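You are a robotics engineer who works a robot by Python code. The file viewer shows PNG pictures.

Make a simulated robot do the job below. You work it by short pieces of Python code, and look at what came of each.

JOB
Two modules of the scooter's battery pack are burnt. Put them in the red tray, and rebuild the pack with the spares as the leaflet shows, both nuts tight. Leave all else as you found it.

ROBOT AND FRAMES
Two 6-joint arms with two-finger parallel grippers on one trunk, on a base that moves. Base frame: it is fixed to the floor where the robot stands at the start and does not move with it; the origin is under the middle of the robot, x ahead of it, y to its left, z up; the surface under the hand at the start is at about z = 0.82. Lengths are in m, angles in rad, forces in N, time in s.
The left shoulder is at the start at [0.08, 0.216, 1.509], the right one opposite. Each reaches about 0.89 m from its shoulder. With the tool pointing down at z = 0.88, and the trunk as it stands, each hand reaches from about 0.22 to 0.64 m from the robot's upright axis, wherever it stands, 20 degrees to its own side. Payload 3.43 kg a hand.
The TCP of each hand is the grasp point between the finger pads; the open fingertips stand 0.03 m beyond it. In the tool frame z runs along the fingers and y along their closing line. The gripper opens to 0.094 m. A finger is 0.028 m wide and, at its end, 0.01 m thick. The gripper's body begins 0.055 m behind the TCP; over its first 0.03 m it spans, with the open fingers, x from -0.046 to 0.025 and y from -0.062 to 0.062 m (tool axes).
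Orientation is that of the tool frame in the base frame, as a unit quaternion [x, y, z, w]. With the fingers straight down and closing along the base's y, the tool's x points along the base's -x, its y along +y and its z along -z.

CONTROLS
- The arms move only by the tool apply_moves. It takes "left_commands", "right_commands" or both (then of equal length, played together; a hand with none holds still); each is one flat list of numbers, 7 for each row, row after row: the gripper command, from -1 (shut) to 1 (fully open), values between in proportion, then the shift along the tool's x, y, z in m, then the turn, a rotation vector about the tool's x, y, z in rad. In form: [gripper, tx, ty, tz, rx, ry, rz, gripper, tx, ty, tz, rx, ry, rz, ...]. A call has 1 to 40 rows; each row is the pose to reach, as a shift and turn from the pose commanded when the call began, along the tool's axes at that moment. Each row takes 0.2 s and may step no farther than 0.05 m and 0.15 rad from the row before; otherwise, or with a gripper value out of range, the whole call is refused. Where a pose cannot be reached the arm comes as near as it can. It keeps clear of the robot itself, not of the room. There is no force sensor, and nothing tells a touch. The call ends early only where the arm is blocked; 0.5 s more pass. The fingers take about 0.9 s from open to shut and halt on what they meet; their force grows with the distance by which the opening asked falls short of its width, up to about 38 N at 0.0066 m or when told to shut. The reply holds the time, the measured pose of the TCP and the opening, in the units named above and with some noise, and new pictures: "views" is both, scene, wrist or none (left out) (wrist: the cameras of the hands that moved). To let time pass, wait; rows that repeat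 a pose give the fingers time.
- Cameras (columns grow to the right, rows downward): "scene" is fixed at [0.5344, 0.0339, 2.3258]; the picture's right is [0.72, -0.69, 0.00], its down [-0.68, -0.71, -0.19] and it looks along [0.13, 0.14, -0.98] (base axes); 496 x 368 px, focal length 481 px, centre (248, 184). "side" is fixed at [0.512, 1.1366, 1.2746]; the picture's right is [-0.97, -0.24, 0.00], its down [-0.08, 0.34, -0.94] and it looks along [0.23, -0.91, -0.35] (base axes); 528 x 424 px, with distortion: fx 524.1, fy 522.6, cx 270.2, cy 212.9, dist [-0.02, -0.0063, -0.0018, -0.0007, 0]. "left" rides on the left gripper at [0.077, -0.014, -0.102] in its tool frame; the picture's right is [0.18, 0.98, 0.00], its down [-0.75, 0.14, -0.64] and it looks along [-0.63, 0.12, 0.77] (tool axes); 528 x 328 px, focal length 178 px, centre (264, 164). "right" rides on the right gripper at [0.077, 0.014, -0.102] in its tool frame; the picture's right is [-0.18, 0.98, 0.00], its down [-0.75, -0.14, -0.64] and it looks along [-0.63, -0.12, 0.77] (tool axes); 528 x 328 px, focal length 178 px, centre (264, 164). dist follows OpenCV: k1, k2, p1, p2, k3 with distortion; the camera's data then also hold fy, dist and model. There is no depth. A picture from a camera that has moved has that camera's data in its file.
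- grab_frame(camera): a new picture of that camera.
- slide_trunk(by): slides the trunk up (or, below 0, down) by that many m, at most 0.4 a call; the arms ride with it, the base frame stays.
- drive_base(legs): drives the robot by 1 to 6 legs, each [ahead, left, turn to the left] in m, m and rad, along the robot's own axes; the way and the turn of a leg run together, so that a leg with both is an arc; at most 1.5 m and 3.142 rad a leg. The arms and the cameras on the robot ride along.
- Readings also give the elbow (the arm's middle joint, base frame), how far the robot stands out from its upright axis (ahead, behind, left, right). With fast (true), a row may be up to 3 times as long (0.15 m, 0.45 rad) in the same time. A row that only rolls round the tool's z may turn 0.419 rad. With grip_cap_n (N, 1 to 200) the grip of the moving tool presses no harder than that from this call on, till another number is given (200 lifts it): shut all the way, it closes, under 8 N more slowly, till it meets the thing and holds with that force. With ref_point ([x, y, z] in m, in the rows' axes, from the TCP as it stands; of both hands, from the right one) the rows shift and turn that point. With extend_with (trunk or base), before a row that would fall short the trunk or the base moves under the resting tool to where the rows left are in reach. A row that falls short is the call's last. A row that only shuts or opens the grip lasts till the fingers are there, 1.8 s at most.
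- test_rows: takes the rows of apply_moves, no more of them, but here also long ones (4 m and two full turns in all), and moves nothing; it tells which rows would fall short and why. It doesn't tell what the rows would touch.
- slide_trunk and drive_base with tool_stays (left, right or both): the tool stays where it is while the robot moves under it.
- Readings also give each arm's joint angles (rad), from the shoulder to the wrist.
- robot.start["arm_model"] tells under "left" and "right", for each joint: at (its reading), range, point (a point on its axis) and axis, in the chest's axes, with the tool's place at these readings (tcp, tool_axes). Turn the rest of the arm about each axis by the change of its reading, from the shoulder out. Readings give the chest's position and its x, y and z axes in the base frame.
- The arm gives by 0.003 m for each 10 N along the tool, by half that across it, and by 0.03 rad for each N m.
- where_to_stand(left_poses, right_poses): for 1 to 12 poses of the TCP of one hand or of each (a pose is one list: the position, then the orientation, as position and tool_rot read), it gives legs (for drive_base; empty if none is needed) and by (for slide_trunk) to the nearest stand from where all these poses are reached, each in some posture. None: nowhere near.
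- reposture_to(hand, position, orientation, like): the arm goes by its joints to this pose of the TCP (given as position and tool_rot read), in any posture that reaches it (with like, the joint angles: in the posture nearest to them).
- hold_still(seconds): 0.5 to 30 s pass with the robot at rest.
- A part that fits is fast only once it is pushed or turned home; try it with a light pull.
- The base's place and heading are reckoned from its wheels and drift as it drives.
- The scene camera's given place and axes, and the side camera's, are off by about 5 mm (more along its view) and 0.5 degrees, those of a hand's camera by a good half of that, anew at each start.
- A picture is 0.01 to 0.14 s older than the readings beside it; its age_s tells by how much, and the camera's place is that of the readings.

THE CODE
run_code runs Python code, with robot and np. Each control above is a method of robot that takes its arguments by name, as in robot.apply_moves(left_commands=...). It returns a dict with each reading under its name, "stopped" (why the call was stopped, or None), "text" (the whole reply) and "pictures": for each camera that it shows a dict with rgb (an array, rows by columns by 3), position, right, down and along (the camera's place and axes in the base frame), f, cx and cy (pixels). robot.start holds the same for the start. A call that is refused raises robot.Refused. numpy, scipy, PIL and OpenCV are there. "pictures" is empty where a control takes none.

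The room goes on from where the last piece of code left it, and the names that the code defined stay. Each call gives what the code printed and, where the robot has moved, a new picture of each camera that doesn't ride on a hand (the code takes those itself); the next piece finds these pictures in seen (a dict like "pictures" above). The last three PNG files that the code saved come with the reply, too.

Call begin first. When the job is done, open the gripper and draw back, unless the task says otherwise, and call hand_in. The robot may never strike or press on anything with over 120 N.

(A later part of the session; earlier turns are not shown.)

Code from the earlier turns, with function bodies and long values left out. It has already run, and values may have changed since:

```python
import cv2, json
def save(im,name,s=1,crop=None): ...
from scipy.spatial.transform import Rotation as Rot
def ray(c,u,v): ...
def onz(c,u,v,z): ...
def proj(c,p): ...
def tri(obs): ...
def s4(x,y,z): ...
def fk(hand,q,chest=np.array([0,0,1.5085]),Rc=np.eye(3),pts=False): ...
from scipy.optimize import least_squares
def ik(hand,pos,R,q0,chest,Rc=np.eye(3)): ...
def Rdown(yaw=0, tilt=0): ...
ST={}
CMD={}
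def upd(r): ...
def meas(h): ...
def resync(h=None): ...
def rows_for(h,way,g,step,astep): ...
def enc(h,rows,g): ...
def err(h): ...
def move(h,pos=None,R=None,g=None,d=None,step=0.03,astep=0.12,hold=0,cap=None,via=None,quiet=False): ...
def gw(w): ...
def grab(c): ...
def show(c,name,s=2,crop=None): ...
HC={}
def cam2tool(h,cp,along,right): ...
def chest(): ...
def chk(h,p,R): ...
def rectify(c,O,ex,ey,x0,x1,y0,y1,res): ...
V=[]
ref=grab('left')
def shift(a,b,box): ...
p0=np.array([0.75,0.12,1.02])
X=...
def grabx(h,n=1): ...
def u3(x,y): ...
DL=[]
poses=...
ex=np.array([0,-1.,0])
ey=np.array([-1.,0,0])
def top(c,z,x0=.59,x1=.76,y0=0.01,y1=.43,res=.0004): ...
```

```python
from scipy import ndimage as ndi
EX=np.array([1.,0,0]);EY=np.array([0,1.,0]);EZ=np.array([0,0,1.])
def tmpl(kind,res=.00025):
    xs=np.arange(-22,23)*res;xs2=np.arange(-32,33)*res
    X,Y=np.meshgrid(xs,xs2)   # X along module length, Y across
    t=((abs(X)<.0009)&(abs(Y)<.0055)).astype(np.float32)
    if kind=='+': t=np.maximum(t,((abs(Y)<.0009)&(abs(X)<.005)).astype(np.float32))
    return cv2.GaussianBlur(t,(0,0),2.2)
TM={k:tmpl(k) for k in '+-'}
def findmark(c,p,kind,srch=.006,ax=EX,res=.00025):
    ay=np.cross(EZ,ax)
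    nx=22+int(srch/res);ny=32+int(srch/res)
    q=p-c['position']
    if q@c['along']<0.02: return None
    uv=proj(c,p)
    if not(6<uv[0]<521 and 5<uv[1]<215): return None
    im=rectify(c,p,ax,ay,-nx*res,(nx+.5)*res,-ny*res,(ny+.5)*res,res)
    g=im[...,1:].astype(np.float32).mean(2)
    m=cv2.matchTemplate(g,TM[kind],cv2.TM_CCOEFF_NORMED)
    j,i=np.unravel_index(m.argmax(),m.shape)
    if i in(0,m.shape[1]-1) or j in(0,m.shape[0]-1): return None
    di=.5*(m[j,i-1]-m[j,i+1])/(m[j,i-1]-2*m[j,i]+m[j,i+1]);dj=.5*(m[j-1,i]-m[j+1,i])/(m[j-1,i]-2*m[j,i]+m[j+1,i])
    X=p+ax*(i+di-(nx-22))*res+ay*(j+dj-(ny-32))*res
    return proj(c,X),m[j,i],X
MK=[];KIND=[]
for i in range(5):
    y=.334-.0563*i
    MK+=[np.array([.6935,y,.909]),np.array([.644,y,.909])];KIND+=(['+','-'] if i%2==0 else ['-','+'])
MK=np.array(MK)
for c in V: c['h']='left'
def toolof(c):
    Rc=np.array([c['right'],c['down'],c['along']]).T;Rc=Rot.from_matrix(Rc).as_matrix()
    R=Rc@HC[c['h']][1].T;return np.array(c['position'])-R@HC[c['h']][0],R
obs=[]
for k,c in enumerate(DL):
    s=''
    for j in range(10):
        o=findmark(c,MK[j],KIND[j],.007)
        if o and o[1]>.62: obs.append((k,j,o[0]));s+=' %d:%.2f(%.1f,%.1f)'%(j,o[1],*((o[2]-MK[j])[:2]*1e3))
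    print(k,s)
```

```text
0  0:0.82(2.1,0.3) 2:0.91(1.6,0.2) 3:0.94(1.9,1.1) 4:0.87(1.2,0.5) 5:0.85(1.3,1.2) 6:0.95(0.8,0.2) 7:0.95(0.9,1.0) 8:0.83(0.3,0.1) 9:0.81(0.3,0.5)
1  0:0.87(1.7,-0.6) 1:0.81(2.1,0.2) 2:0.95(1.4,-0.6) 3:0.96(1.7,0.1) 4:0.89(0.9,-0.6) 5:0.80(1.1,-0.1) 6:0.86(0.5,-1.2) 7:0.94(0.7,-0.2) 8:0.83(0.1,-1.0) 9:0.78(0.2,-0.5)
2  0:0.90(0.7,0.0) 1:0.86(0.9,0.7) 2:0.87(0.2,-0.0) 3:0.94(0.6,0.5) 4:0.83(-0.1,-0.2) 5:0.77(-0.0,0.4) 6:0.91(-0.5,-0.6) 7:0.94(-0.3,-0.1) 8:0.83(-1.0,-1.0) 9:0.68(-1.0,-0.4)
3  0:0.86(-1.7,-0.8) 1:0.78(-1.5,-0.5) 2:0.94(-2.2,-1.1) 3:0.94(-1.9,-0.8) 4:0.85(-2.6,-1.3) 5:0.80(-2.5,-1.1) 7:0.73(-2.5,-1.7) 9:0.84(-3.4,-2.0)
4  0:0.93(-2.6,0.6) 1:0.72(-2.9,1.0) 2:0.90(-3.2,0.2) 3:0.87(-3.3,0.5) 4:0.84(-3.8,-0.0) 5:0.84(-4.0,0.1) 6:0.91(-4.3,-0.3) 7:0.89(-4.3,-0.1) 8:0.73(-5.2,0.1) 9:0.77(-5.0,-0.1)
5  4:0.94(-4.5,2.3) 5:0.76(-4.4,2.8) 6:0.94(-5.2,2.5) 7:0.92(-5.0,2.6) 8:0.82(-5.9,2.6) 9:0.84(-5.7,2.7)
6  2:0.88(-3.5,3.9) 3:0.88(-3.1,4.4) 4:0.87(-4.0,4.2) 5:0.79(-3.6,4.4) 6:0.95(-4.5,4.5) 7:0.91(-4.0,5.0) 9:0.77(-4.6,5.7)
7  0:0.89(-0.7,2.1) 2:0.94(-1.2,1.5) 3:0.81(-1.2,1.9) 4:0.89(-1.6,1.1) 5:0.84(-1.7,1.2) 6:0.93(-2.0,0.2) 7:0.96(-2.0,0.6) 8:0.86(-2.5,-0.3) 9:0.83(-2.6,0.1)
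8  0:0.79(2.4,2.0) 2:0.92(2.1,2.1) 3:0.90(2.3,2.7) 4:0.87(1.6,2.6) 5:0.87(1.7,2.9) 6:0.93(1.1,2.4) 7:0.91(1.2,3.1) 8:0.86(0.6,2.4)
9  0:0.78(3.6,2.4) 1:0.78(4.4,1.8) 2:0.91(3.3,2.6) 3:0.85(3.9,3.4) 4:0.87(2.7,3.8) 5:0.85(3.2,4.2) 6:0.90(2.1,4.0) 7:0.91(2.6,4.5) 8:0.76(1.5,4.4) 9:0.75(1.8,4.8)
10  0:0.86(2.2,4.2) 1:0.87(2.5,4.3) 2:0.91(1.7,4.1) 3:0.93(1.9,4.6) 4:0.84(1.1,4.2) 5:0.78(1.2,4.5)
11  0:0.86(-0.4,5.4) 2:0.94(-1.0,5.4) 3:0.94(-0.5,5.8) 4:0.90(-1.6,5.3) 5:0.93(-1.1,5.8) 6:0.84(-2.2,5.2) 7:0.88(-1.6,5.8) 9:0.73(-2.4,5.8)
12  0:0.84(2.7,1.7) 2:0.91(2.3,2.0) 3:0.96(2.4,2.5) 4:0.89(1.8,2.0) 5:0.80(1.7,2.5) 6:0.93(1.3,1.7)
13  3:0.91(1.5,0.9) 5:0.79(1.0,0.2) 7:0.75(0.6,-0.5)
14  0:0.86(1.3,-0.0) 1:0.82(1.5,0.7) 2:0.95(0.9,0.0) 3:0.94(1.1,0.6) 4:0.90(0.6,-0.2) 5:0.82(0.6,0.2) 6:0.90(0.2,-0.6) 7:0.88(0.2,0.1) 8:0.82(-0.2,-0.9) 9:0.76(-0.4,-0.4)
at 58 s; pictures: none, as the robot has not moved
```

```python
def camfrom(p,R,he,f=177.7):
    Rc=R@he[1];return dict(position=p+R@he[0],right=Rc[:,0],down=Rc[:,1],along=Rc[:,2],f=f,cx=264.,cy=164.)
def ba(D,obs,MK,h,fixmk=False,usecmd=.5,pp=False):
    n=len(D);nm=len(MK)
    T=[]
    for c in D:
        p,R=toolof(c);pc,Rc_=c['cmd']
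        T.append((p*(1-usecmd)+pc*usecmd,Rot.from_matrix([R,Rc_]).mean([1-usecmd,usecmd]).as_matrix()))
    def un(x):
        he=(HC[h][0]+x[:3],HC[h][1]@Rot.from_rotvec(x[3:6]).as_matrix())
        mk=MK+(0 if fixmk else 1)*np.c_[x[6:6+2*nm].reshape(-1,2),np.full(nm,x[6+2*nm])]
        return he,mk,x[7+2*nm:].reshape(n,6)
    def f(x):
        he,mk,dv=un(x);cams=[camfrom(T[k][0]+dv[k,:3],Rot.from_rotvec(dv[k,3:]).as_matrix()@T[k][1],he) for k in range(n)]
        r=np.concatenate([(proj(cams[k],mk[j])-uv)/.2 for k,j,uv in obs])
        return np.r_[r,(dv[:,:3]/.0009).ravel(),(dv[:,3:]/.003).ravel(),x[:3]/.004,x[3:6]/.007,x[6:7+2*nm]/.05]
    s=least_squares(f,np.zeros(7+2*nm+6*n),loss='soft_l1',x_scale=.001)
    he,mk,dv=un(s.x);r=s.fun[:2*len(obs)]*.2
    cov=np.linalg.inv(s.jac.T@s.jac)
    print('rms px',r.std(),'he',he[0],'drot deg',np.degrees(s.x[3:6]),'sd',np.sqrt(np.diag(cov))[:6]*1e3,'zsd',np.sqrt(cov[6+2*nm,6+2*nm]))
    print('dev sd mm',dv[:,:3].std(0)*1e3,'mean',dv[:,:3].mean(0)*1e3,'deg',np.degrees(dv[:,3:].std(0)),'cost',s.cost)
    return he,mk,dv,T
for uc in (0,1,.5):
    he,mk,dv,T=ba(DL,obs,MK,'left',usecmd=uc)
print(mk);print(np.c_[dv[:,:3]*1e3,np.degrees(dv[:,3:])].round(2))
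```

```text
rms px 0.06213832207285131 he [ 0.078  -0.0137 -0.1008] drot deg [-0.3853  0.3868  0.0017] sd [0.6328 0.5549 2.3696 1.8272 3.2526 3.6798] zsd 0.002435060316422764
dev sd mm [0.4843 0.5032 0.6867] mean [ 0.0199 -0.0228 -0.0221] deg [0.0572 0.0346 0.0424] cost 20.464639966382066
rms px 0.0673716985936529 he [ 0.0783 -0.013  -0.101 ] drot deg [-0.3444  0.5089 -0.0157] sd [0.648  0.5675 2.4208 1.88   3.4456 3.8664] zsd 0.002550800135986571
dev sd mm [0.7815 0.5894 1.2133] mean [-0.1003 -0.0274 -0.1154] deg [0.0755 0.038  0.1119] cost 32.919284198604096
rms px 0.06307710631745767 he [ 0.0781 -0.0134 -0.1009] drot deg [-0.3663  0.4553 -0.0011] sd [0.5957 0.545  2.3597 1.8361 3.3087 3.728 ] zsd 0.0024105396027134644
dev sd mm [0.5368 0.2861 0.6871] mean [-0.0426  0.0072 -0.0468] deg [0.0621 0.034  0.0515] cost 20.324094571279286
[[0.6918 0.3357 0.9119]
 [0.6431 0.3359 0.9119]
 [0.6916 0.28   0.9119]
 [0.643  0.2802 0.9119]
 [0.6913 0.2244 0.9119]
 [0.6427 0.2245 0.9119]
 [0.6911 0.1687 0.9119]
 [0.6426 0.169  0.9119]
 [0.6908 0.1133 0.9119]
 [0.6422 0.1136 0.9119]]
[[-0.36 -0.4  -1.38 -0.01 -0.01  0.02]
 [-1.31 -0.03 -0.64 -0.1   0.04 -0.01]
 [ 0.12 -0.08 -0.93 -0.03  0.08  0.  ]
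 [ 0.45 -0.15  0.19  0.04 -0.02  0.01]
 [-0.53 -0.12 -0.22  0.06 -0.01 -0.05]
 [ 0.41 -0.05 -0.17  0.01 -0.07  0.02]
 [-0.13  0.12  0.63 -0.03 -0.01 -0.09]
 [ 0.25 -0.38 -1.1  -0.03 -0.02  0.03]
 [ 0.33  0.25  0.16  0.02 -0.01  0.12]
 [-0.81 -0.19  0.75  0.2   0.04  0.09]
 [ 0.47 -0.19  1.02  0.04 -0.02  0.  ]
 [ 0.66  0.34  0.4   0.04 -0.02 -0.02]
 [-0.53 -0.11 -0.25  0.01  0.03  0.02]
 [ 0.15  0.63  0.36  0.03  0.   -0.03]
 [ 0.19  0.46  0.47 -0.   -0.   -0.06]]
at 58 s; pictures: none, as the robot has not moved
```

```python
HE={'left':he};MK0=MK.copy();MK=mk.copy()
def est(c,w=.5):
    p,R=toolof(c);pc,Rc_=c['cmd']
    if np.linalg.norm(p-pc)>.006: w=0
    return p*(1-w)+pc*w,Rot.from_matrix([R,Rc_]).mean([1-w,w]).as_matrix()
USE=list(range(10))
def loc(c,use=None,verbose=False,thr=.7):
    h=c['h'];p,R=est(c);cam=camfrom(p,R,HE[h]);cam['rgb']=c['rgb']
    ob=[]
    for j in (USE if use is None else use):
        o=findmark(cam,MK[j],KIND[j],.0035)
        if o and o[1]>thr: ob.append((j,o[0]))
    def mkc(x): return camfrom(p+x[:3],Rot.from_rotvec(x[3:]).as_matrix()@R,HE[h])
    def f(x):
        cc=mkc(x);return np.concatenate([(proj(cc,MK[j])-uv)/.12 for j,uv in ob]+[x[:3]/.0009,x[3:]/.0015])
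    x=least_squares(f,np.zeros(6),loss='soft_l1',x_scale=.001).x if ob else np.zeros(6)
    cc=mkc(x);cc.update(rgb=c['rgb'],h=h,p=p+x[:3],R=Rot.from_rotvec(x[3:]).as_matrix()@R,n=len(ob),cmd=c['cmd'],w=c.get('w'),raw=c)
    if verbose: print('loc',[j for j,_ in ob],'res',np.round(np.abs(f(x)[:2*len(ob)]).max()*.12,2) if ob else None,'tcp',cc['p'],'-cmd mm',np.round((cc['p']-c['cmd'][0])*1e3,1),'deg',np.round(np.degrees(Rot.from_matrix(cc['R']@c['cmd'][1].T).as_rotvec()),2))
    return cc
CL=[loc(c) for c in DL]
PC=MK.mean(0);v=(MK[0]+MK[1]-MK[8]-MK[9]);v/=np.linalg.norm(v);PY=v;PX=np.cross(PY,EZ);PYAW=np.degrees(np.arctan2(PX[1],PX[0]));print(PC,PX,PY,PYAW)
P0=np.array([PC[0],PC[1],0]);ZT=PC[2]
def pk(x,y,z): return P0+PX*x+PY*y+EZ*z
def unpk(p): p=np.asarray(p)-P0;return np.array([p@PX,p@PY,p[2]])
def grid(im,a0,b0,res,sa=1,sb=1,stp=.01):
    im=im.copy();H,W=im.shape[:2];ov=im.copy()
    for a in np.arange(np.ceil(min(a0,a0+sa*W*res)/stp)*stp,max(a0,a0+sa*W*res),stp):
        i=int(round((a-a0)*sa/res));cv2.line(ov,(i,0),(i,H),(0,255,255),1);cv2.putText(im,'%d'%round(a*1e3),(i+2,12),0,.4,(0,255,0),1);cv2.putText(ov,'%d'%round(a*1e3),(i+2,12),0,.4,(0,255,0),1)
    for b in np.arange(np.ceil(min(b0,b0+sb*H*res)/stp)*stp,max(b0,b0+sb*H*res),stp):
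        j=int(round((b-b0)*sb/res));cv2.line(ov,(0,j),(W,j),(0,255,255),1);cv2.putText(im,'%d'%round(b*1e3),(2,j-2),0,.4,(0,255,0),1);cv2.putText(ov,'%d'%round(b*1e3),(2,j-2),0,.4,(0,255,0),1)
    return cv2.addWeighted(im,.7,ov,.3,0)
def ptop(c,z,xc,yc,hx=.03,hy=.03,res=.000125,g=True):
    im=rectify(c,pk(xc+hx,yc+hy,z),-PY,-PX,0,2*hy-1e-9,0,2*hx-1e-9,res)
    return grid(im,yc+hy,xc+hx,res,-1,-1) if g else im
def pfront(c,x,yc,z0,z1,hy=.03,res=.000125):
    im=rectify(c,pk(x,yc+hy,z1),-PY,-EZ,0,2*hy-1e-9,0,z1-z0-1e-9,res);return grid(im,yc+hy,z1,res,-1,-1)
def pside(c,y,xc,z0,z1,hx=.03,res=.000125):
    im=rectify(c,pk(xc-hx,y,z1),PX,-EZ,0,2*hx-1e-9,0,z1-z0-1e-9,res);return grid(im,xc-hx,z1,res,1,-1)
CS=[]
for p,yaw,t in [((.64,.22,1.0),0,40),((.64,.36,.995),0,45),((.64,.10,.995),0,40)]:
    R=Rdown(yaw,t);print(chk('left',p,R),end=' ')
    move('left',p,R);CS.append(loc(grabx('left',2),verbose=True))
for c,n in zip(CS,'abc'): show(c,n+'.png',3,(0,0,528,220))
```

```text
[0.667  0.2245 0.9119] [ 1.     -0.0041  0.    ] [0.0041 1.     0.    ] -0.2346086013608399
(array([-0.45, -0.27,  0.  ,  1.98, -0.32, -1.09,  0.5 ]), np.float64(0.0)) left at [0.6406 0.2196 1.0002] err mm [ 0.6 -0.4  0.2] deg [-0.04 -0.24  0.11] w 0.0941 q [-0.447, -0.265, 0.0, 1.977, -0.321, -1.082, 0.51]
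loc [] res None tcp [0.6399 0.2202 0.9994] -cmd mm [-0.1  0.2 -0.6] deg [-0.04 -0.09  0.02]
(array([ 0.12, -0.37,  0.  ,  2.  ,  0.11, -0.85, -0.16]), np.float64(0.0)) left at [0.6432 0.3606 0.9957] err mm [3.2 0.6 0.7] deg [-0.11  0.08 -0.04] w 0.0941 q [0.126, -0.36, 0.0, 1.997, 0.115, -0.862, -0.164]
loc [] res None tcp [0.6413 0.3607 0.9942] -cmd mm [ 1.3  0.7 -0.8] deg [-0.01  0.08  0.01]
(array([-0.78, -0.07,  0.  ,  1.78, -0.51, -1.22,  0.84]), np.float64(0.0)) left at [0.6412 0.0994 0.9963] err mm [ 1.2 -0.6  1.3] deg [-0.   -0.13 -0.  ] w 0.0941 q [-0.78, -0.073, 0.0, 1.789, -0.506, -1.222, 0.836]
loc [] res None tcp [0.6397 0.1005 0.9953] -cmd mm [-0.3  0.5  0.3] deg [ 0.02 -0.11  0.05]
at 64 s; pictures: scene, side, a.png, b.png, c.png
```

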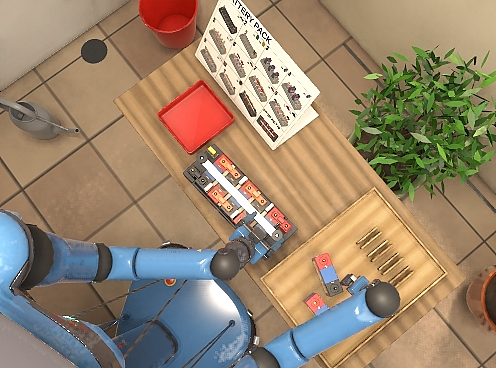

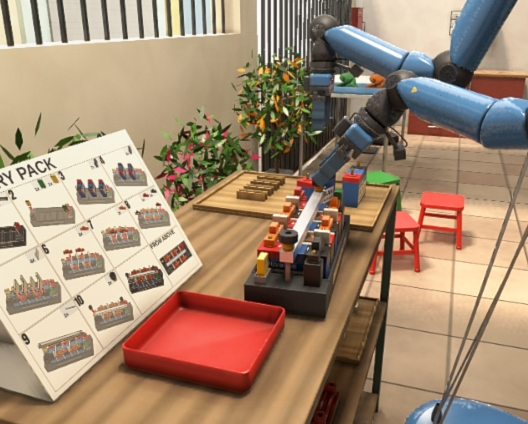

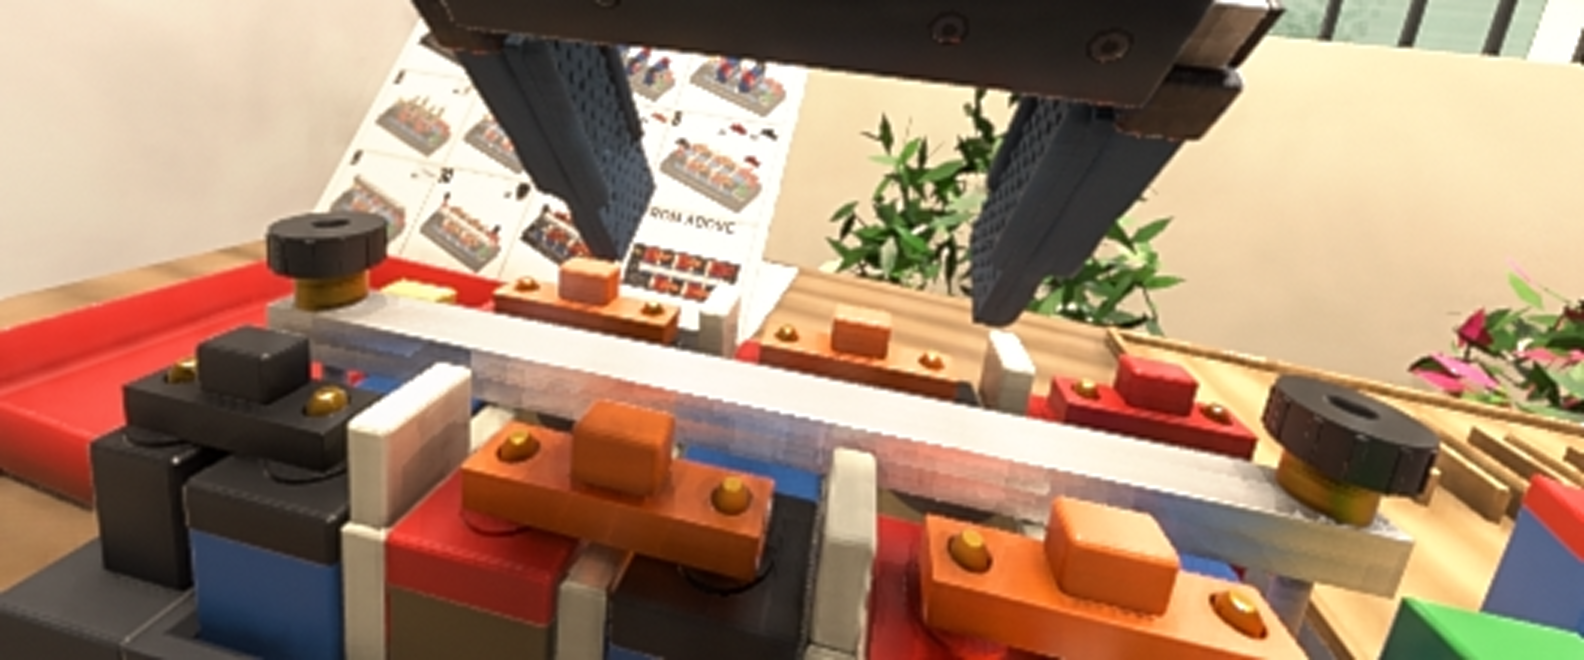

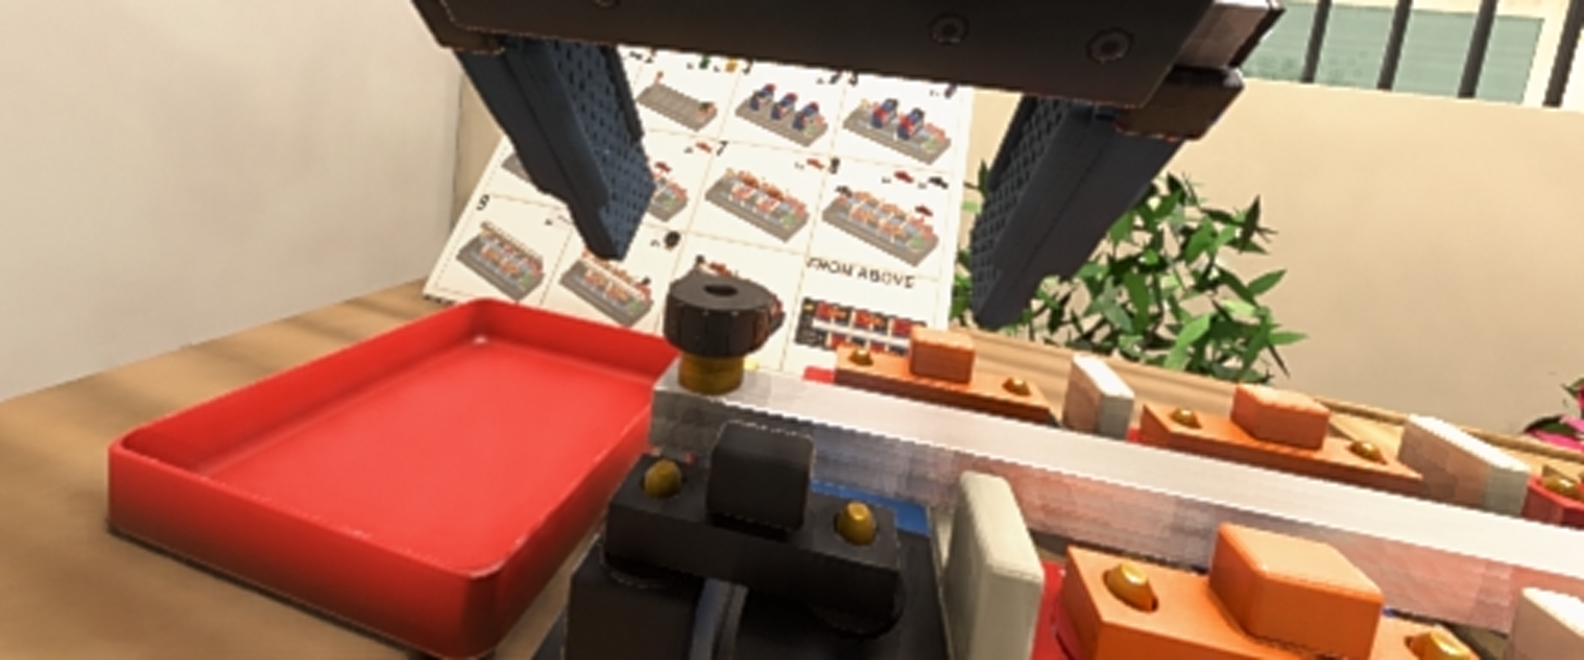

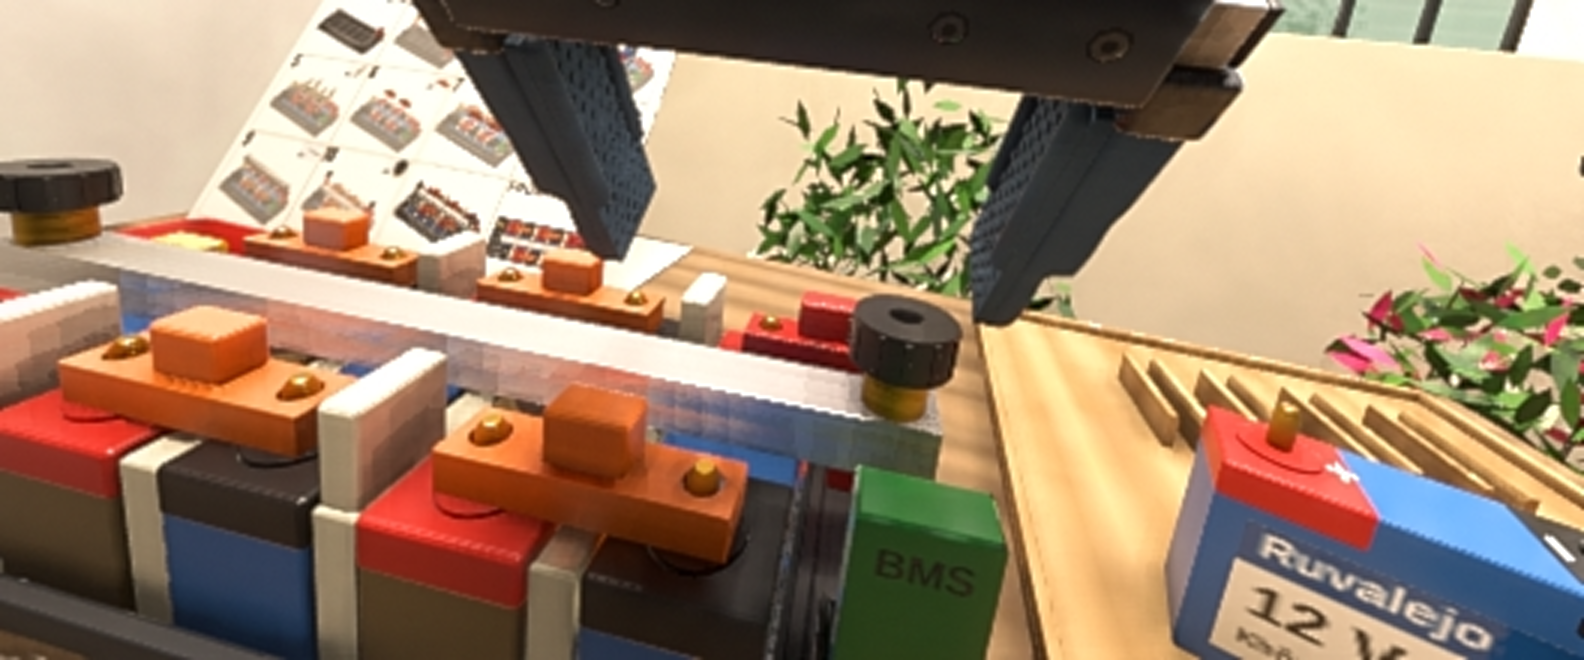

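```python
print('nutL top',unpk(tri([(CS[0],*u3(332,222)),(CS[1],*u3(719,290)),(CL[1],*u3(320,272))])[0]))
print('nutR top',unpk(tri([(CS[0],*u3(1352,405)),(CS[2],*u3(906,316)),(CL[1],*u3(1340,473))])[0]))
save(np.hstack([ptop(CL[2],.957,0,.156),ptop(CL[10],.957,0,.156),ptop(CL[0],.957,0,-.156)]),'a.png')
save(np.hstack([pfront(CS[1],0,.156,.9,.97),pfront(CS[2],0,-.156,.9,.97),pfront(CS[2],-.011,-.15,.9,.97)]),'b.png')
save(np.vstack([pfront(CS[0],-.052,.02,.89,.95,.09),pfront(CS[2],-.052,-.08,.89,.95,.09)]),'c.png')
```

```text
nutL top [0.001  0.1586 0.9558]
nutR top [ 0.0007 -0.1574  0.956 ]
at 64 s; pictures: a.png, b.png, c.png
```

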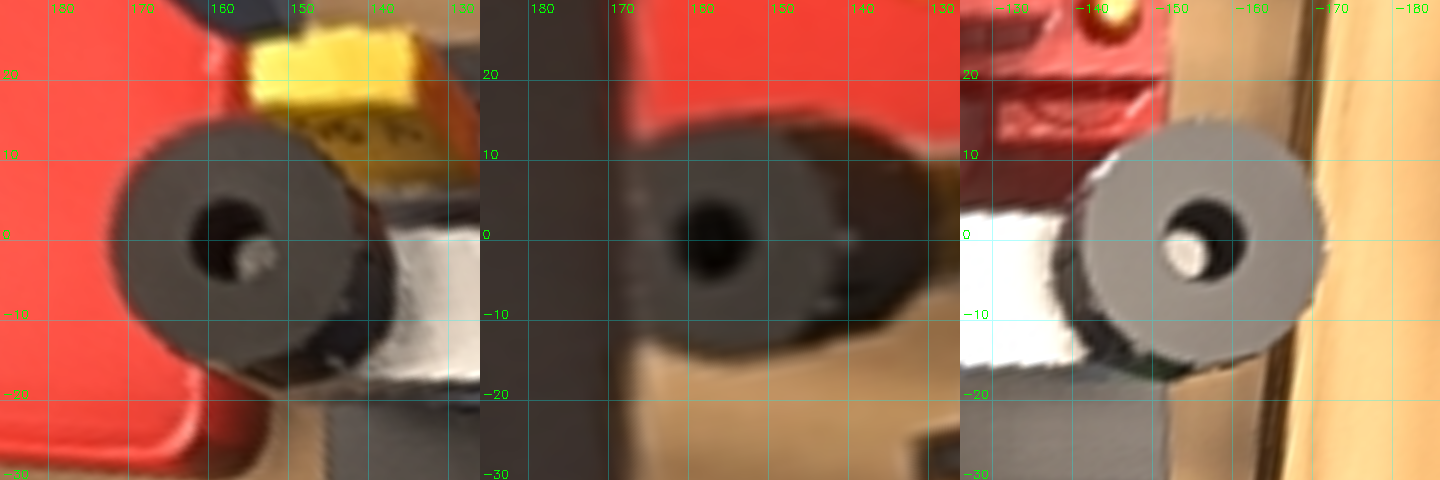

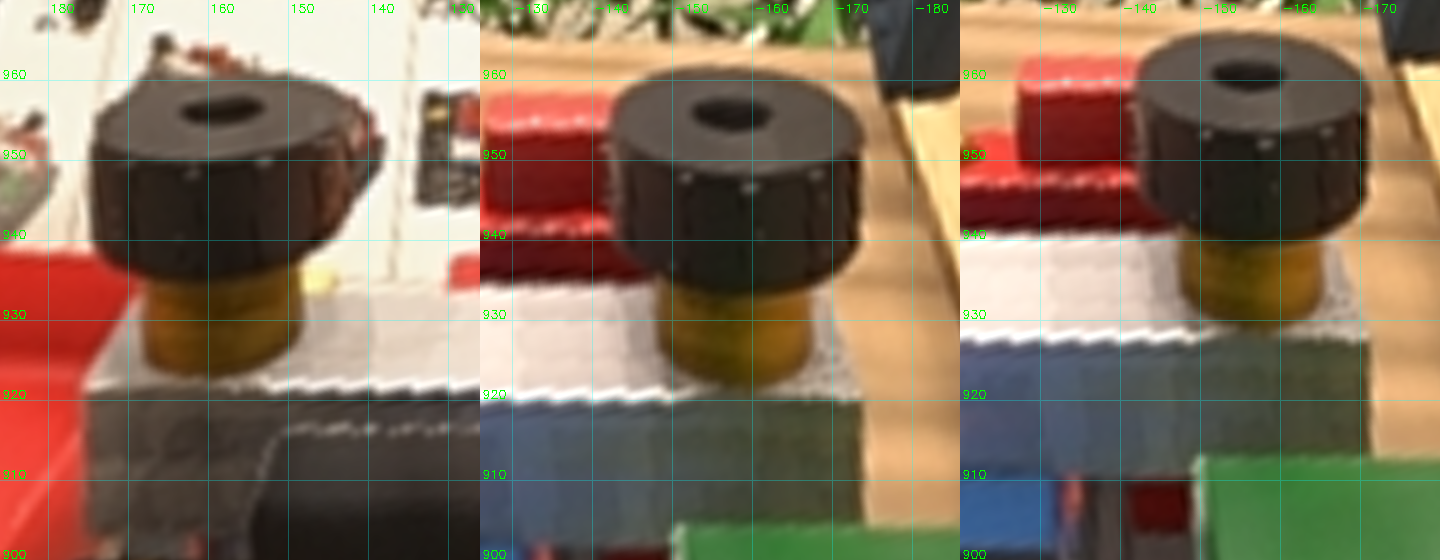

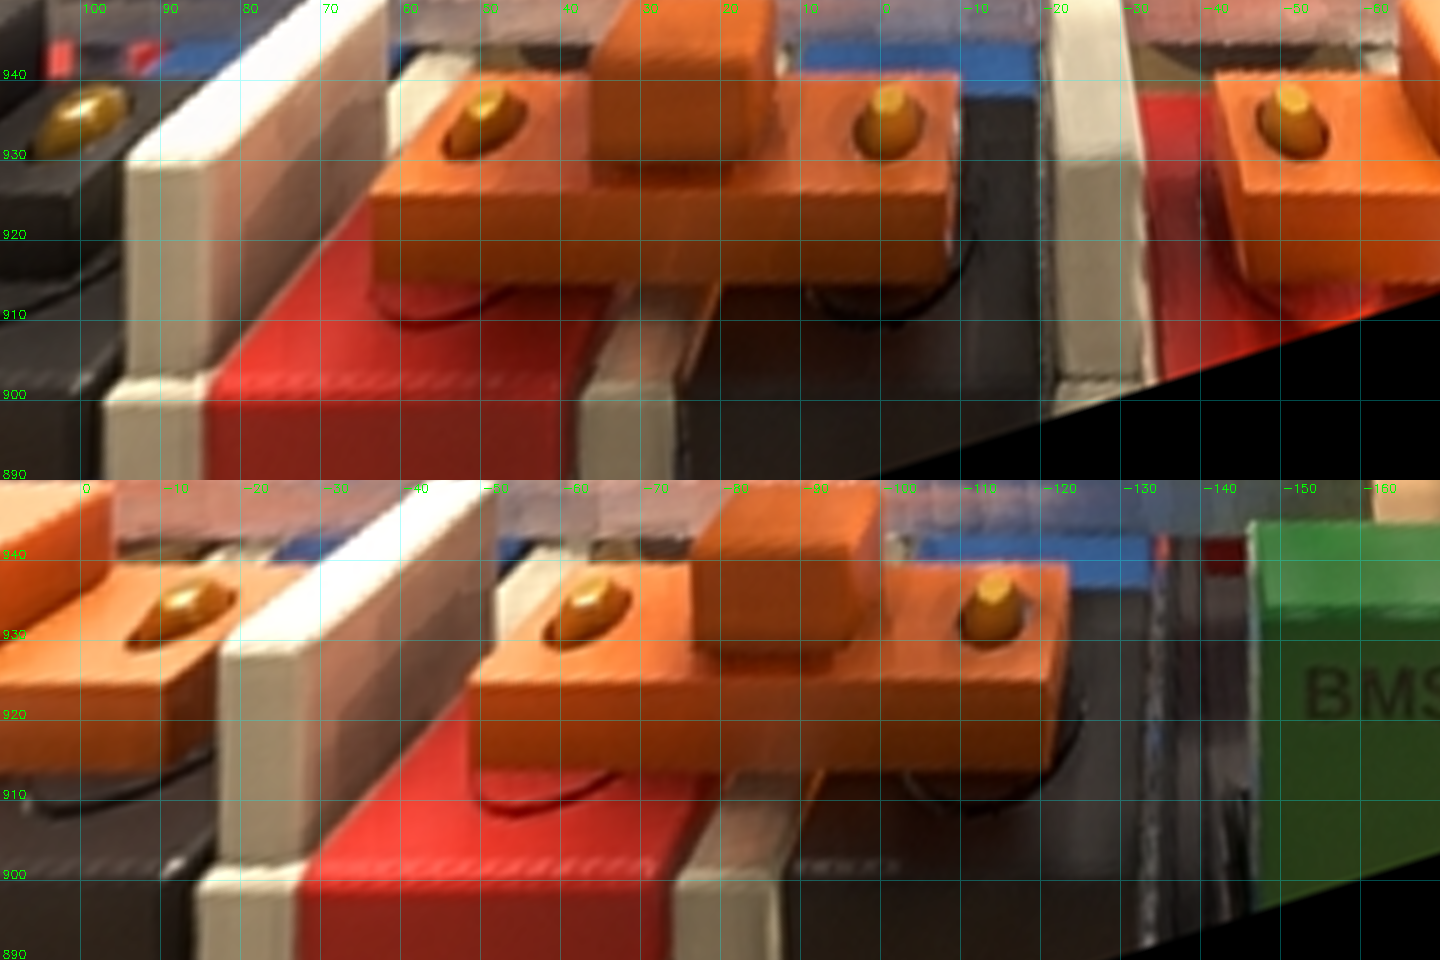

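```python
save(np.vstack([ptop(CL[4],.926,0,.055,.065,.095,.000125)]),'a.png')
save(np.vstack([ptop(CL[4],.939,0,.055,.065,.095,.000125)]),'b.png')
save(np.vstack([ptop(CL[5],.912,0,-.07,.065,.095,.000125)]),'c.png')
```

```text
at 64 s; pictures: a.png, b.png, c.png
```

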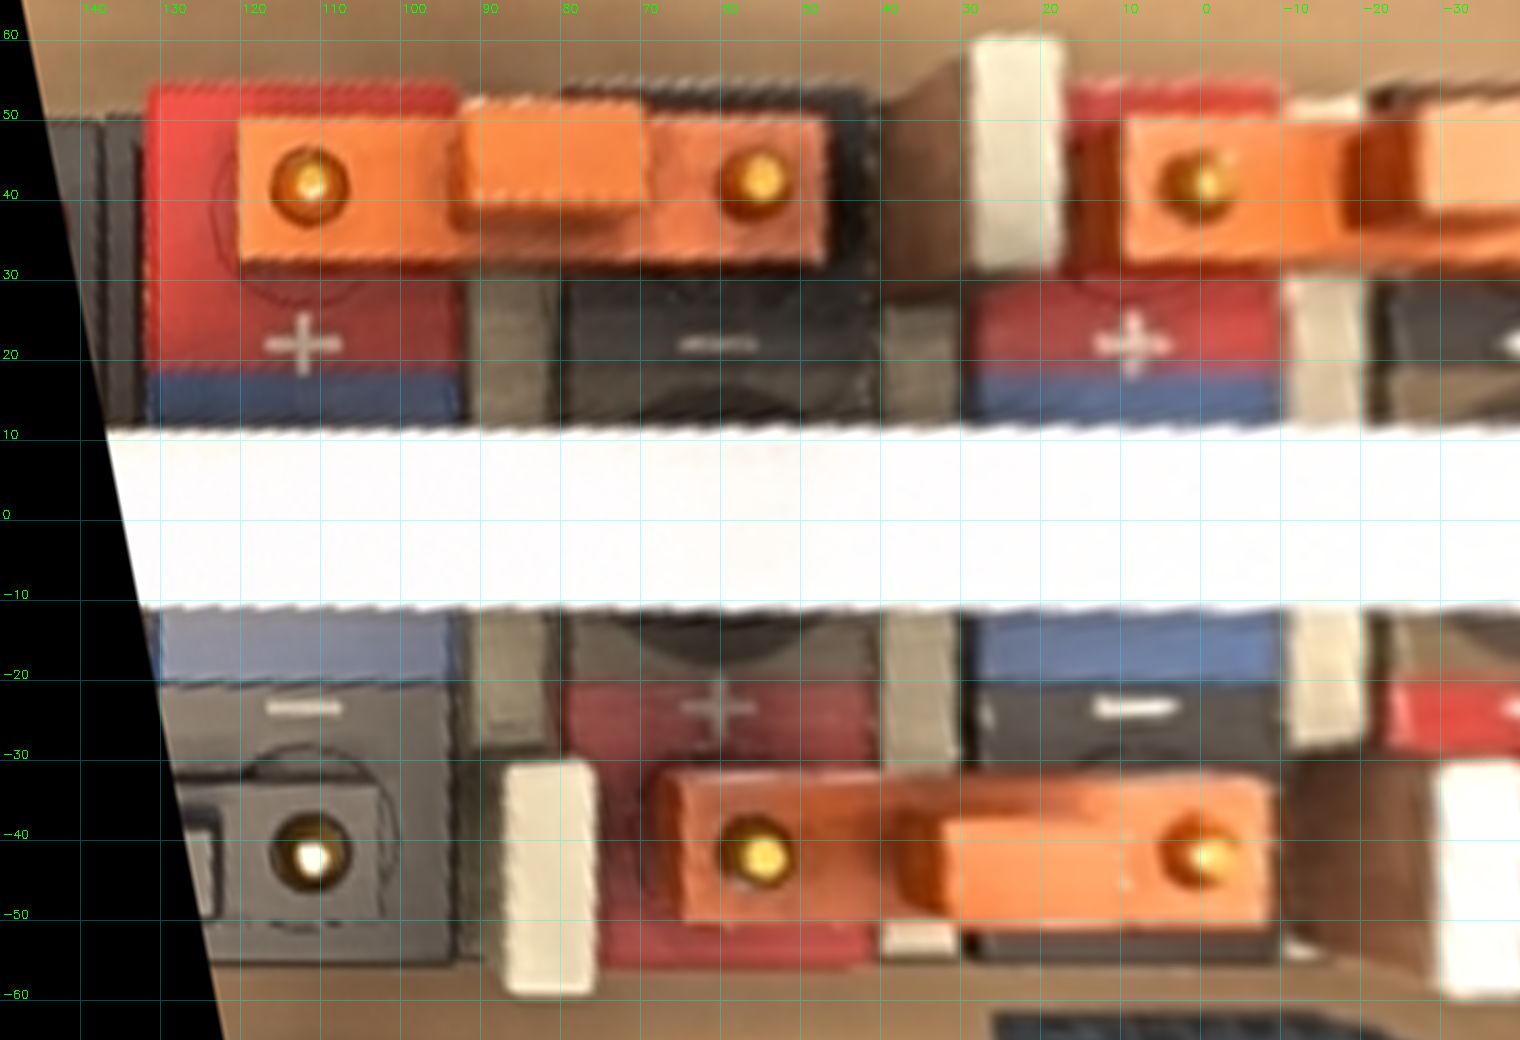

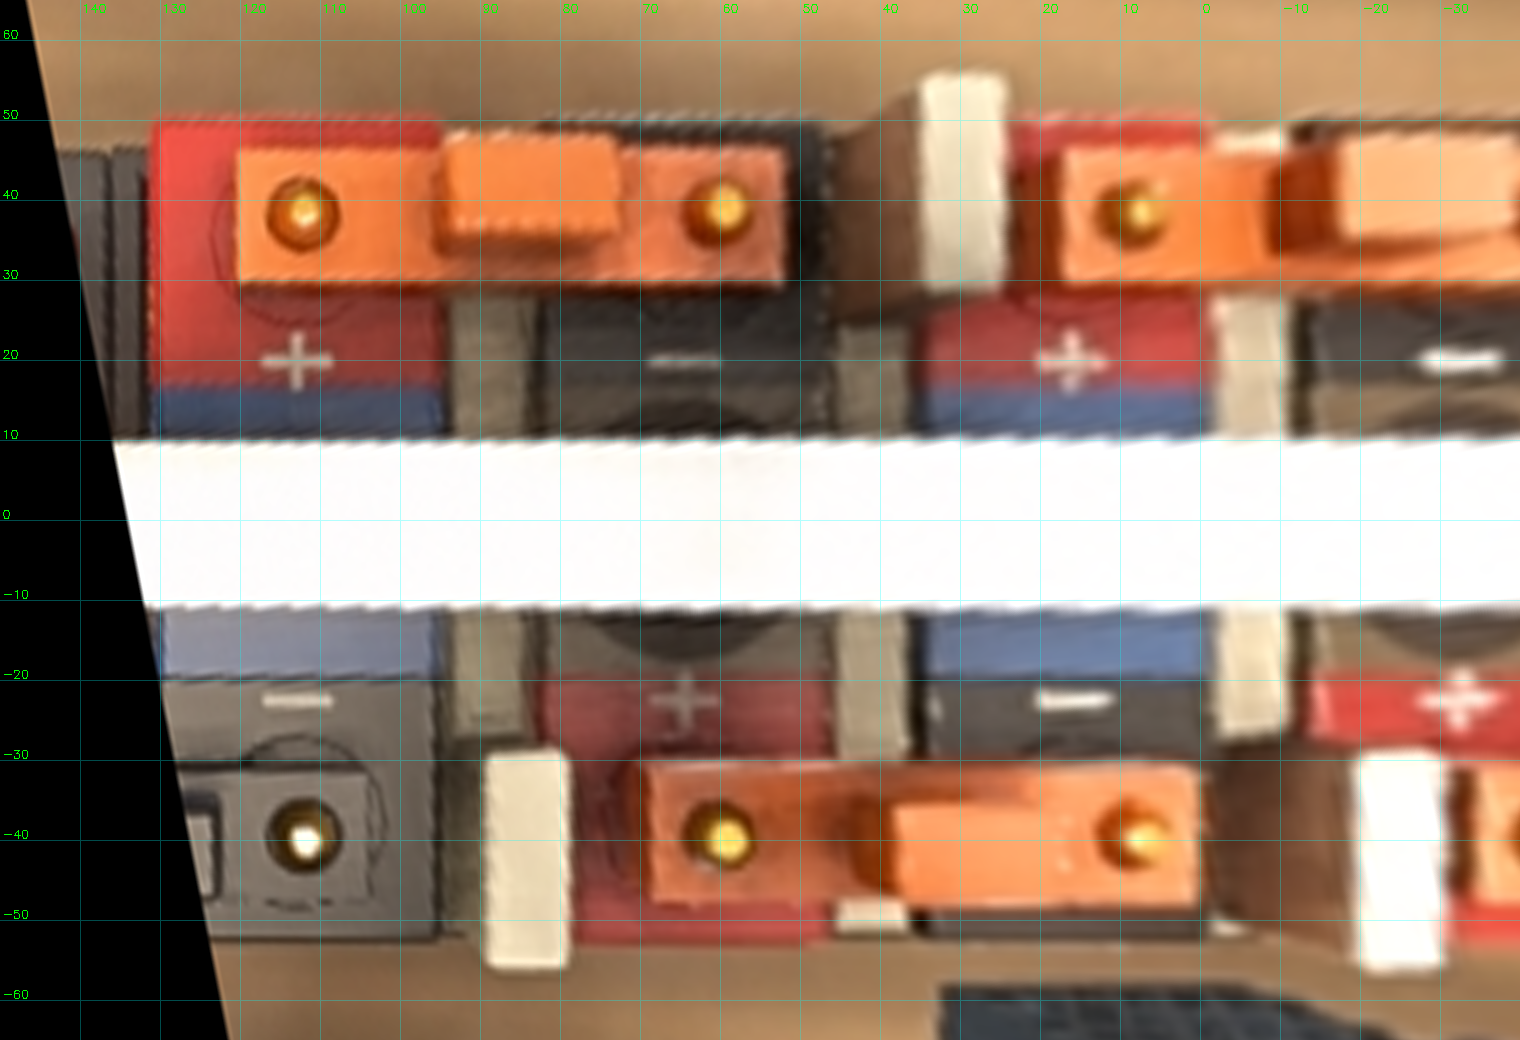

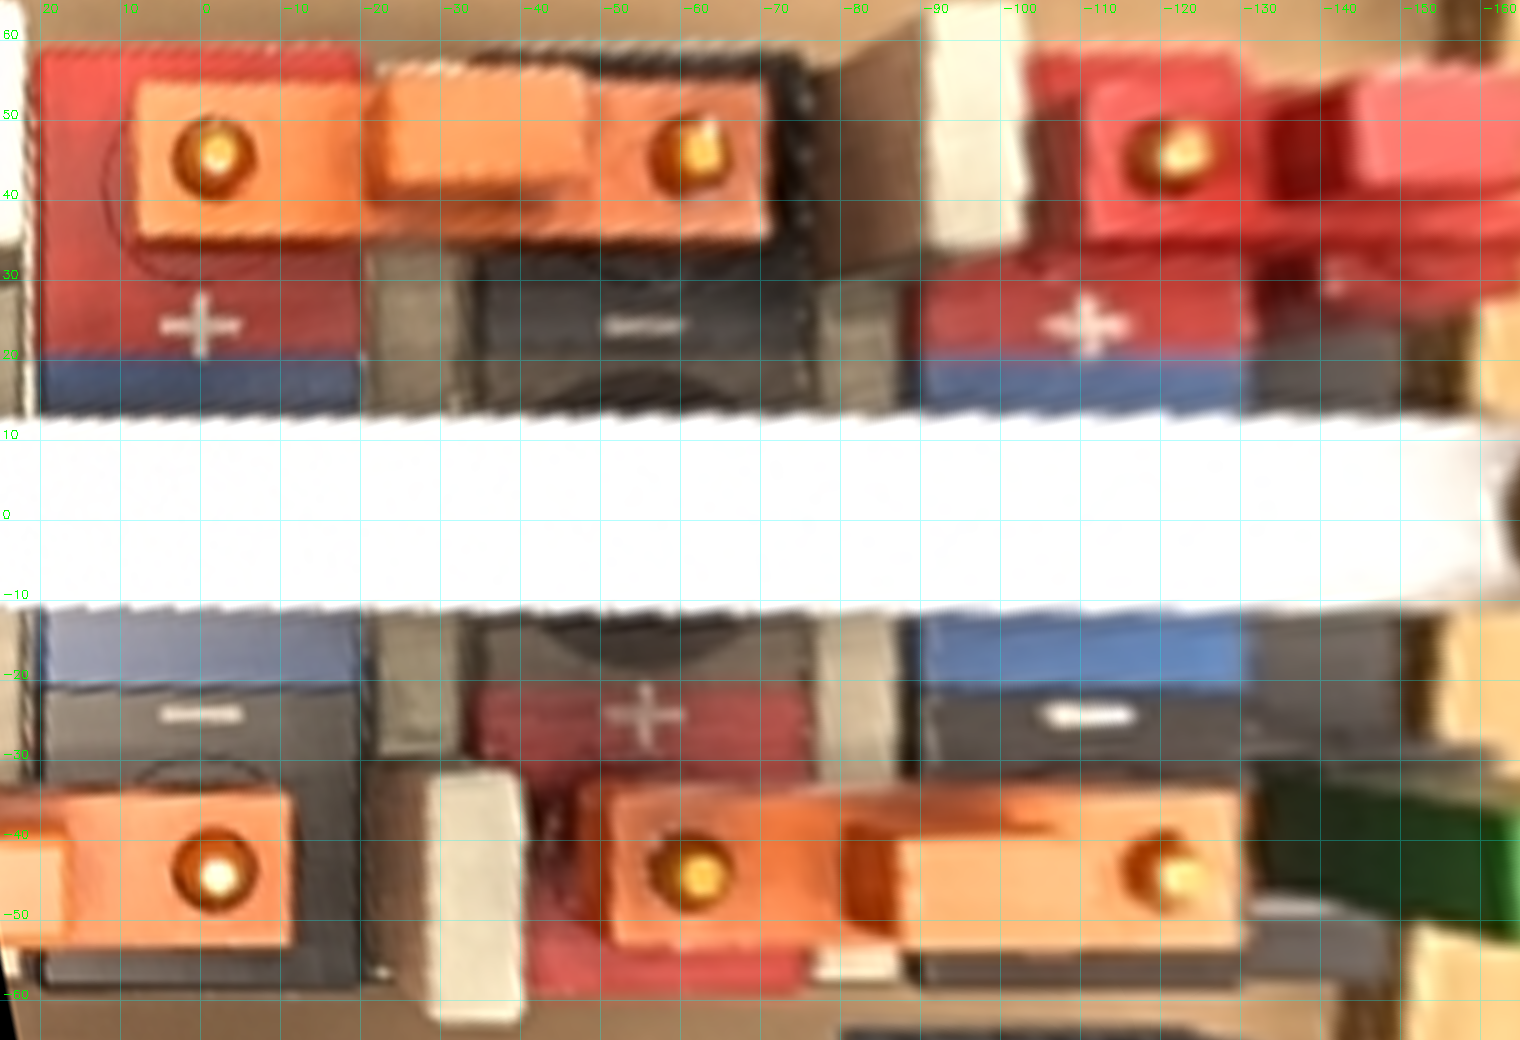

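```python
move('left',(0.68,0.47,1.04),Rdown(0,5),via=[((0.65,0.12,1.04),Rdown(0,20))])
DR=[]
poses=[((.69,.08,1.02),0,0),((.69,.16,1.02),0,0),((.69,.24,1.02),0,0),((.69,.18,1.02),-45,0),((.67,.17,1.02),-90,0),((.67,.1,1.02),-90,0),((.65,.17,1.02),-130,0),((.69,.15,1.02),-20,20),((.69,.18,1.02),45,0),((.67,.17,1.02),90,0),((.67,.25,1.02),90,0),((.65,.2,1.02),135,0),((.67,.2,1.02),90,20),((.69,.17,1.0),0,18),((.71,.17,1.04),0,-8)]
for p,yaw,t in poses:
    R=Rdown(yaw,t);q,e=chk('right',p,R)
    if e>.001: print('skip',p,yaw,q,e);continue
    move('right',p,R,astep=.15,quiet=True);DR.append(grabx('right',2))
obsR=[]
for k,c in enumerate(DR):
    s=''
    for j in range(10):
        o=findmark(c,MK[j],KIND[j],.007)
        if o and o[1]>.7: obsR.append((k,j,o[0]));s+=' %d:%.2f(%.1f,%.1f)'%(j,o[1],*((o[2]-MK[j])[:2]*1e3))
    print(k,s)
heR,mkR,dv,T=ba(DR,obsR,MK,'right');print((mkR-MK)*1e3);print(np.c_[dv[:,:3]*1e3,np.degrees(dv[:,3:])].round(2))
heR2,_,dv,T=ba(DR,obsR,MK,'right',fixmk=True)
```

```text
left at [0.6828 0.4717 1.041 ] err mm [2.8 1.7 1. ] deg [-0.34 -0.04 -0.13] w 0.0941 q [0.347, 0.195, 0.0, 1.759, 0.038, -1.876, -0.335]
0  0:0.85(-4.0,1.4) 2:0.93(-4.0,0.9) 3:0.71(-4.1,1.4) 4:0.87(-4.1,0.7) 5:0.80(-4.4,0.9) 6:0.93(-4.2,0.5) 7:0.95(-4.5,0.5) 8:0.76(-4.3,-0.2) 9:0.79(-4.6,-0.2)
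1  0:0.86(-4.4,0.5) 2:0.93(-4.4,0.6) 3:0.95(-4.4,0.8) 4:0.82(-4.4,0.5) 5:0.79(-4.5,0.7) 6:0.87(-4.4,0.3) 7:0.93(-4.5,0.4) 8:0.87(-4.4,-0.2) 9:0.86(-4.5,-0.1)
2  0:0.87(-4.3,1.2) 1:0.82(-4.5,1.4) 2:0.85(-4.3,0.8) 3:0.94(-4.6,1.1) 4:0.89(-4.4,0.5) 5:0.85(-4.6,0.5) 6:0.96(-4.2,-0.1) 7:0.87(-4.7,-0.2) 8:0.85(-4.2,-1.0) 9:0.85(-4.7,-1.1)
3  2:0.75(-1.9,2.1) 4:0.86(-2.2,2.7) 5:0.73(-2.3,2.9) 6:0.86(-2.3,2.6) 7:0.93(-2.6,2.5) 8:0.79(-2.6,2.2) 9:0.83(-2.7,2.0)
4  4:0.76(-0.2,4.0) 6:0.91(-0.3,3.9) 7:0.85(-0.9,3.9) 8:0.85(-0.6,3.6) 9:0.83(-1.0,3.5)
5  6:0.85(-0.4,2.7) 7:0.83(-0.5,2.5) 8:0.81(-0.4,2.4) 9:0.81(-0.7,2.2)
6  3:0.93(1.2,3.0) 4:0.82(1.5,2.6) 5:0.73(1.2,2.8) 6:0.95(1.5,2.6) 7:0.93(1.2,2.5) 8:0.90(1.5,2.2) 9:0.75(1.2,2.1)
7  4:0.70(-4.1,1.3) 9:0.80(-4.9,1.3)
8  2:0.85(-2.4,-3.6) 3:0.93(-2.6,-2.2) 4:0.88(-2.5,-2.3) 5:0.84(-2.6,-2.3) 6:0.93(-2.3,-2.2) 7:0.93(-2.7,-2.3) 8:0.85(-2.2,-2.6) 9:0.78(-2.6,-2.6)
9  0:0.70(-0.6,-4.0) 2:0.88(-0.3,-3.9) 3:0.87(-0.6,-3.8) 4:0.84(-0.6,-4.0) 5:0.84(-1.0,-3.9) 6:0.94(-0.6,-4.2) 7:0.87(-1.2,-4.2) 8:0.94(-0.7,-4.9) 9:0.81(-1.4,-5.0)
10  0:0.83(-0.1,-2.8) 1:0.82(-0.3,-3.0) 2:0.92(-0.2,-2.5) 3:0.95(-0.4,-2.6) 4:0.93(-0.3,-2.8) 5:0.90(-0.6,-2.8) 6:0.88(-0.4,-2.6)
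11  1:0.80(2.1,-0.9) 3:0.91(1.9,-0.9) 4:0.87(2.1,-1.5) 5:0.87(1.6,-1.2) 6:0.92(2.0,-2.1) 7:0.94(1.4,-2.1) 9:0.75(1.2,-2.9)
12  0:0.76(-0.3,-6.5) 1:0.76(0.7,-6.5) 2:0.90(-0.1,-5.6) 3:0.87(0.1,-5.7) 4:0.87(-0.3,-5.0) 5:0.82(-0.2,-5.0) 6:0.95(-0.4,-4.6) 7:0.93(-0.5,-4.6)
13  5:0.72(-4.5,0.3) 7:0.87(-4.7,-0.3) 9:0.76(-4.7,-1.1)
14  0:0.86(-2.6,1.3) 1:0.81(-2.9,1.5) 2:0.93(-2.7,1.2) 3:0.94(-3.0,1.3) 4:0.86(-2.9,0.7) 5:0.74(-3.2,0.8) 6:0.92(-2.9,0.4) 7:0.87(-3.3,0.3) 8:0.82(-3.1,-0.4) 9:0.80(-3.6,-0.6)
rms px 0.08569839813924293 he [ 0.0752  0.0146 -0.1003] drot deg [-0.1645  0.1077  0.2485] sd [0.6414 0.5208 1.8026 1.9882 3.6064 4.0207] zsd 0.0018917945366793635
dev sd mm [0.3406 0.4092 0.5685] mean [ 0.0093 -0.0008 -0.0004] deg [0.0637 0.0321 0.0974] cost 24.176046545345088
[[-0.1786  0.1048 -0.8357]
 [-0.2733  0.2863 -0.8357]
 [-0.3311 -0.2608 -0.8357]
 [-0.5014  0.1103 -0.8357]
 [-0.541  -0.3434 -0.8357]
 [-0.8068 -0.1263 -0.8357]
 [-0.7236 -0.4889 -0.8357]
 [-1.0311 -0.4625 -0.8357]
 [-0.9476 -0.9995 -0.8357]
 [-1.2334 -0.9133 -0.8357]]
[[ 0.12 -0.26  0.01 -0.13  0.03 -0.1 ]
 [-0.19 -0.41  0.18 -0.07  0.01 -0.1 ]
 [ 0.64 -0.82 -1.09 -0.03 -0.05 -0.11]
 [ 0.1  -0.12  0.72  0.15 -0.03  0.03]
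 [ 0.27 -0.08 -0.25 -0.   -0.03  0.08]
 [ 0.72  0.57  1.22  0.05 -0.04  0.01]
 [ 0.04  0.45  0.56  0.02 -0.02 -0.01]
 [ 0.02  0.1  -0.17 -0.04  0.01  0.14]
 [-0.25 -0.57  0.23  0.03 -0.    0.  ]
 [-0.24  0.35 -0.09  0.09  0.01  0.14]
 [-0.55  0.75 -0.04 -0.02  0.06 -0.02]
 [-0.31  0.06 -0.7   0.05  0.02  0.16]
 [ 0.06  0.11  0.08  0.04  0.04 -0.09]
 [ 0.1  -0.05 -0.8   0.04 -0.02 -0.17]
 [-0.38 -0.1   0.14 -0.01  0.04  0.05]]
rms px 0.10430872171503107 he [ 0.0747  0.0143 -0.0998] drot deg [-0.2096  0.3018  0.134 ] sd [0.4619 0.4377 0.3301 1.9321 1.4765 1.2633] zsd 0.05
dev sd mm [0.3688 0.6009 0.5348] mean [0.6029 0.3516 0.0162] deg [0.0954 0.0317 0.09  ] cost 36.58680394392972
at 94 s; pictures: scene, side
```

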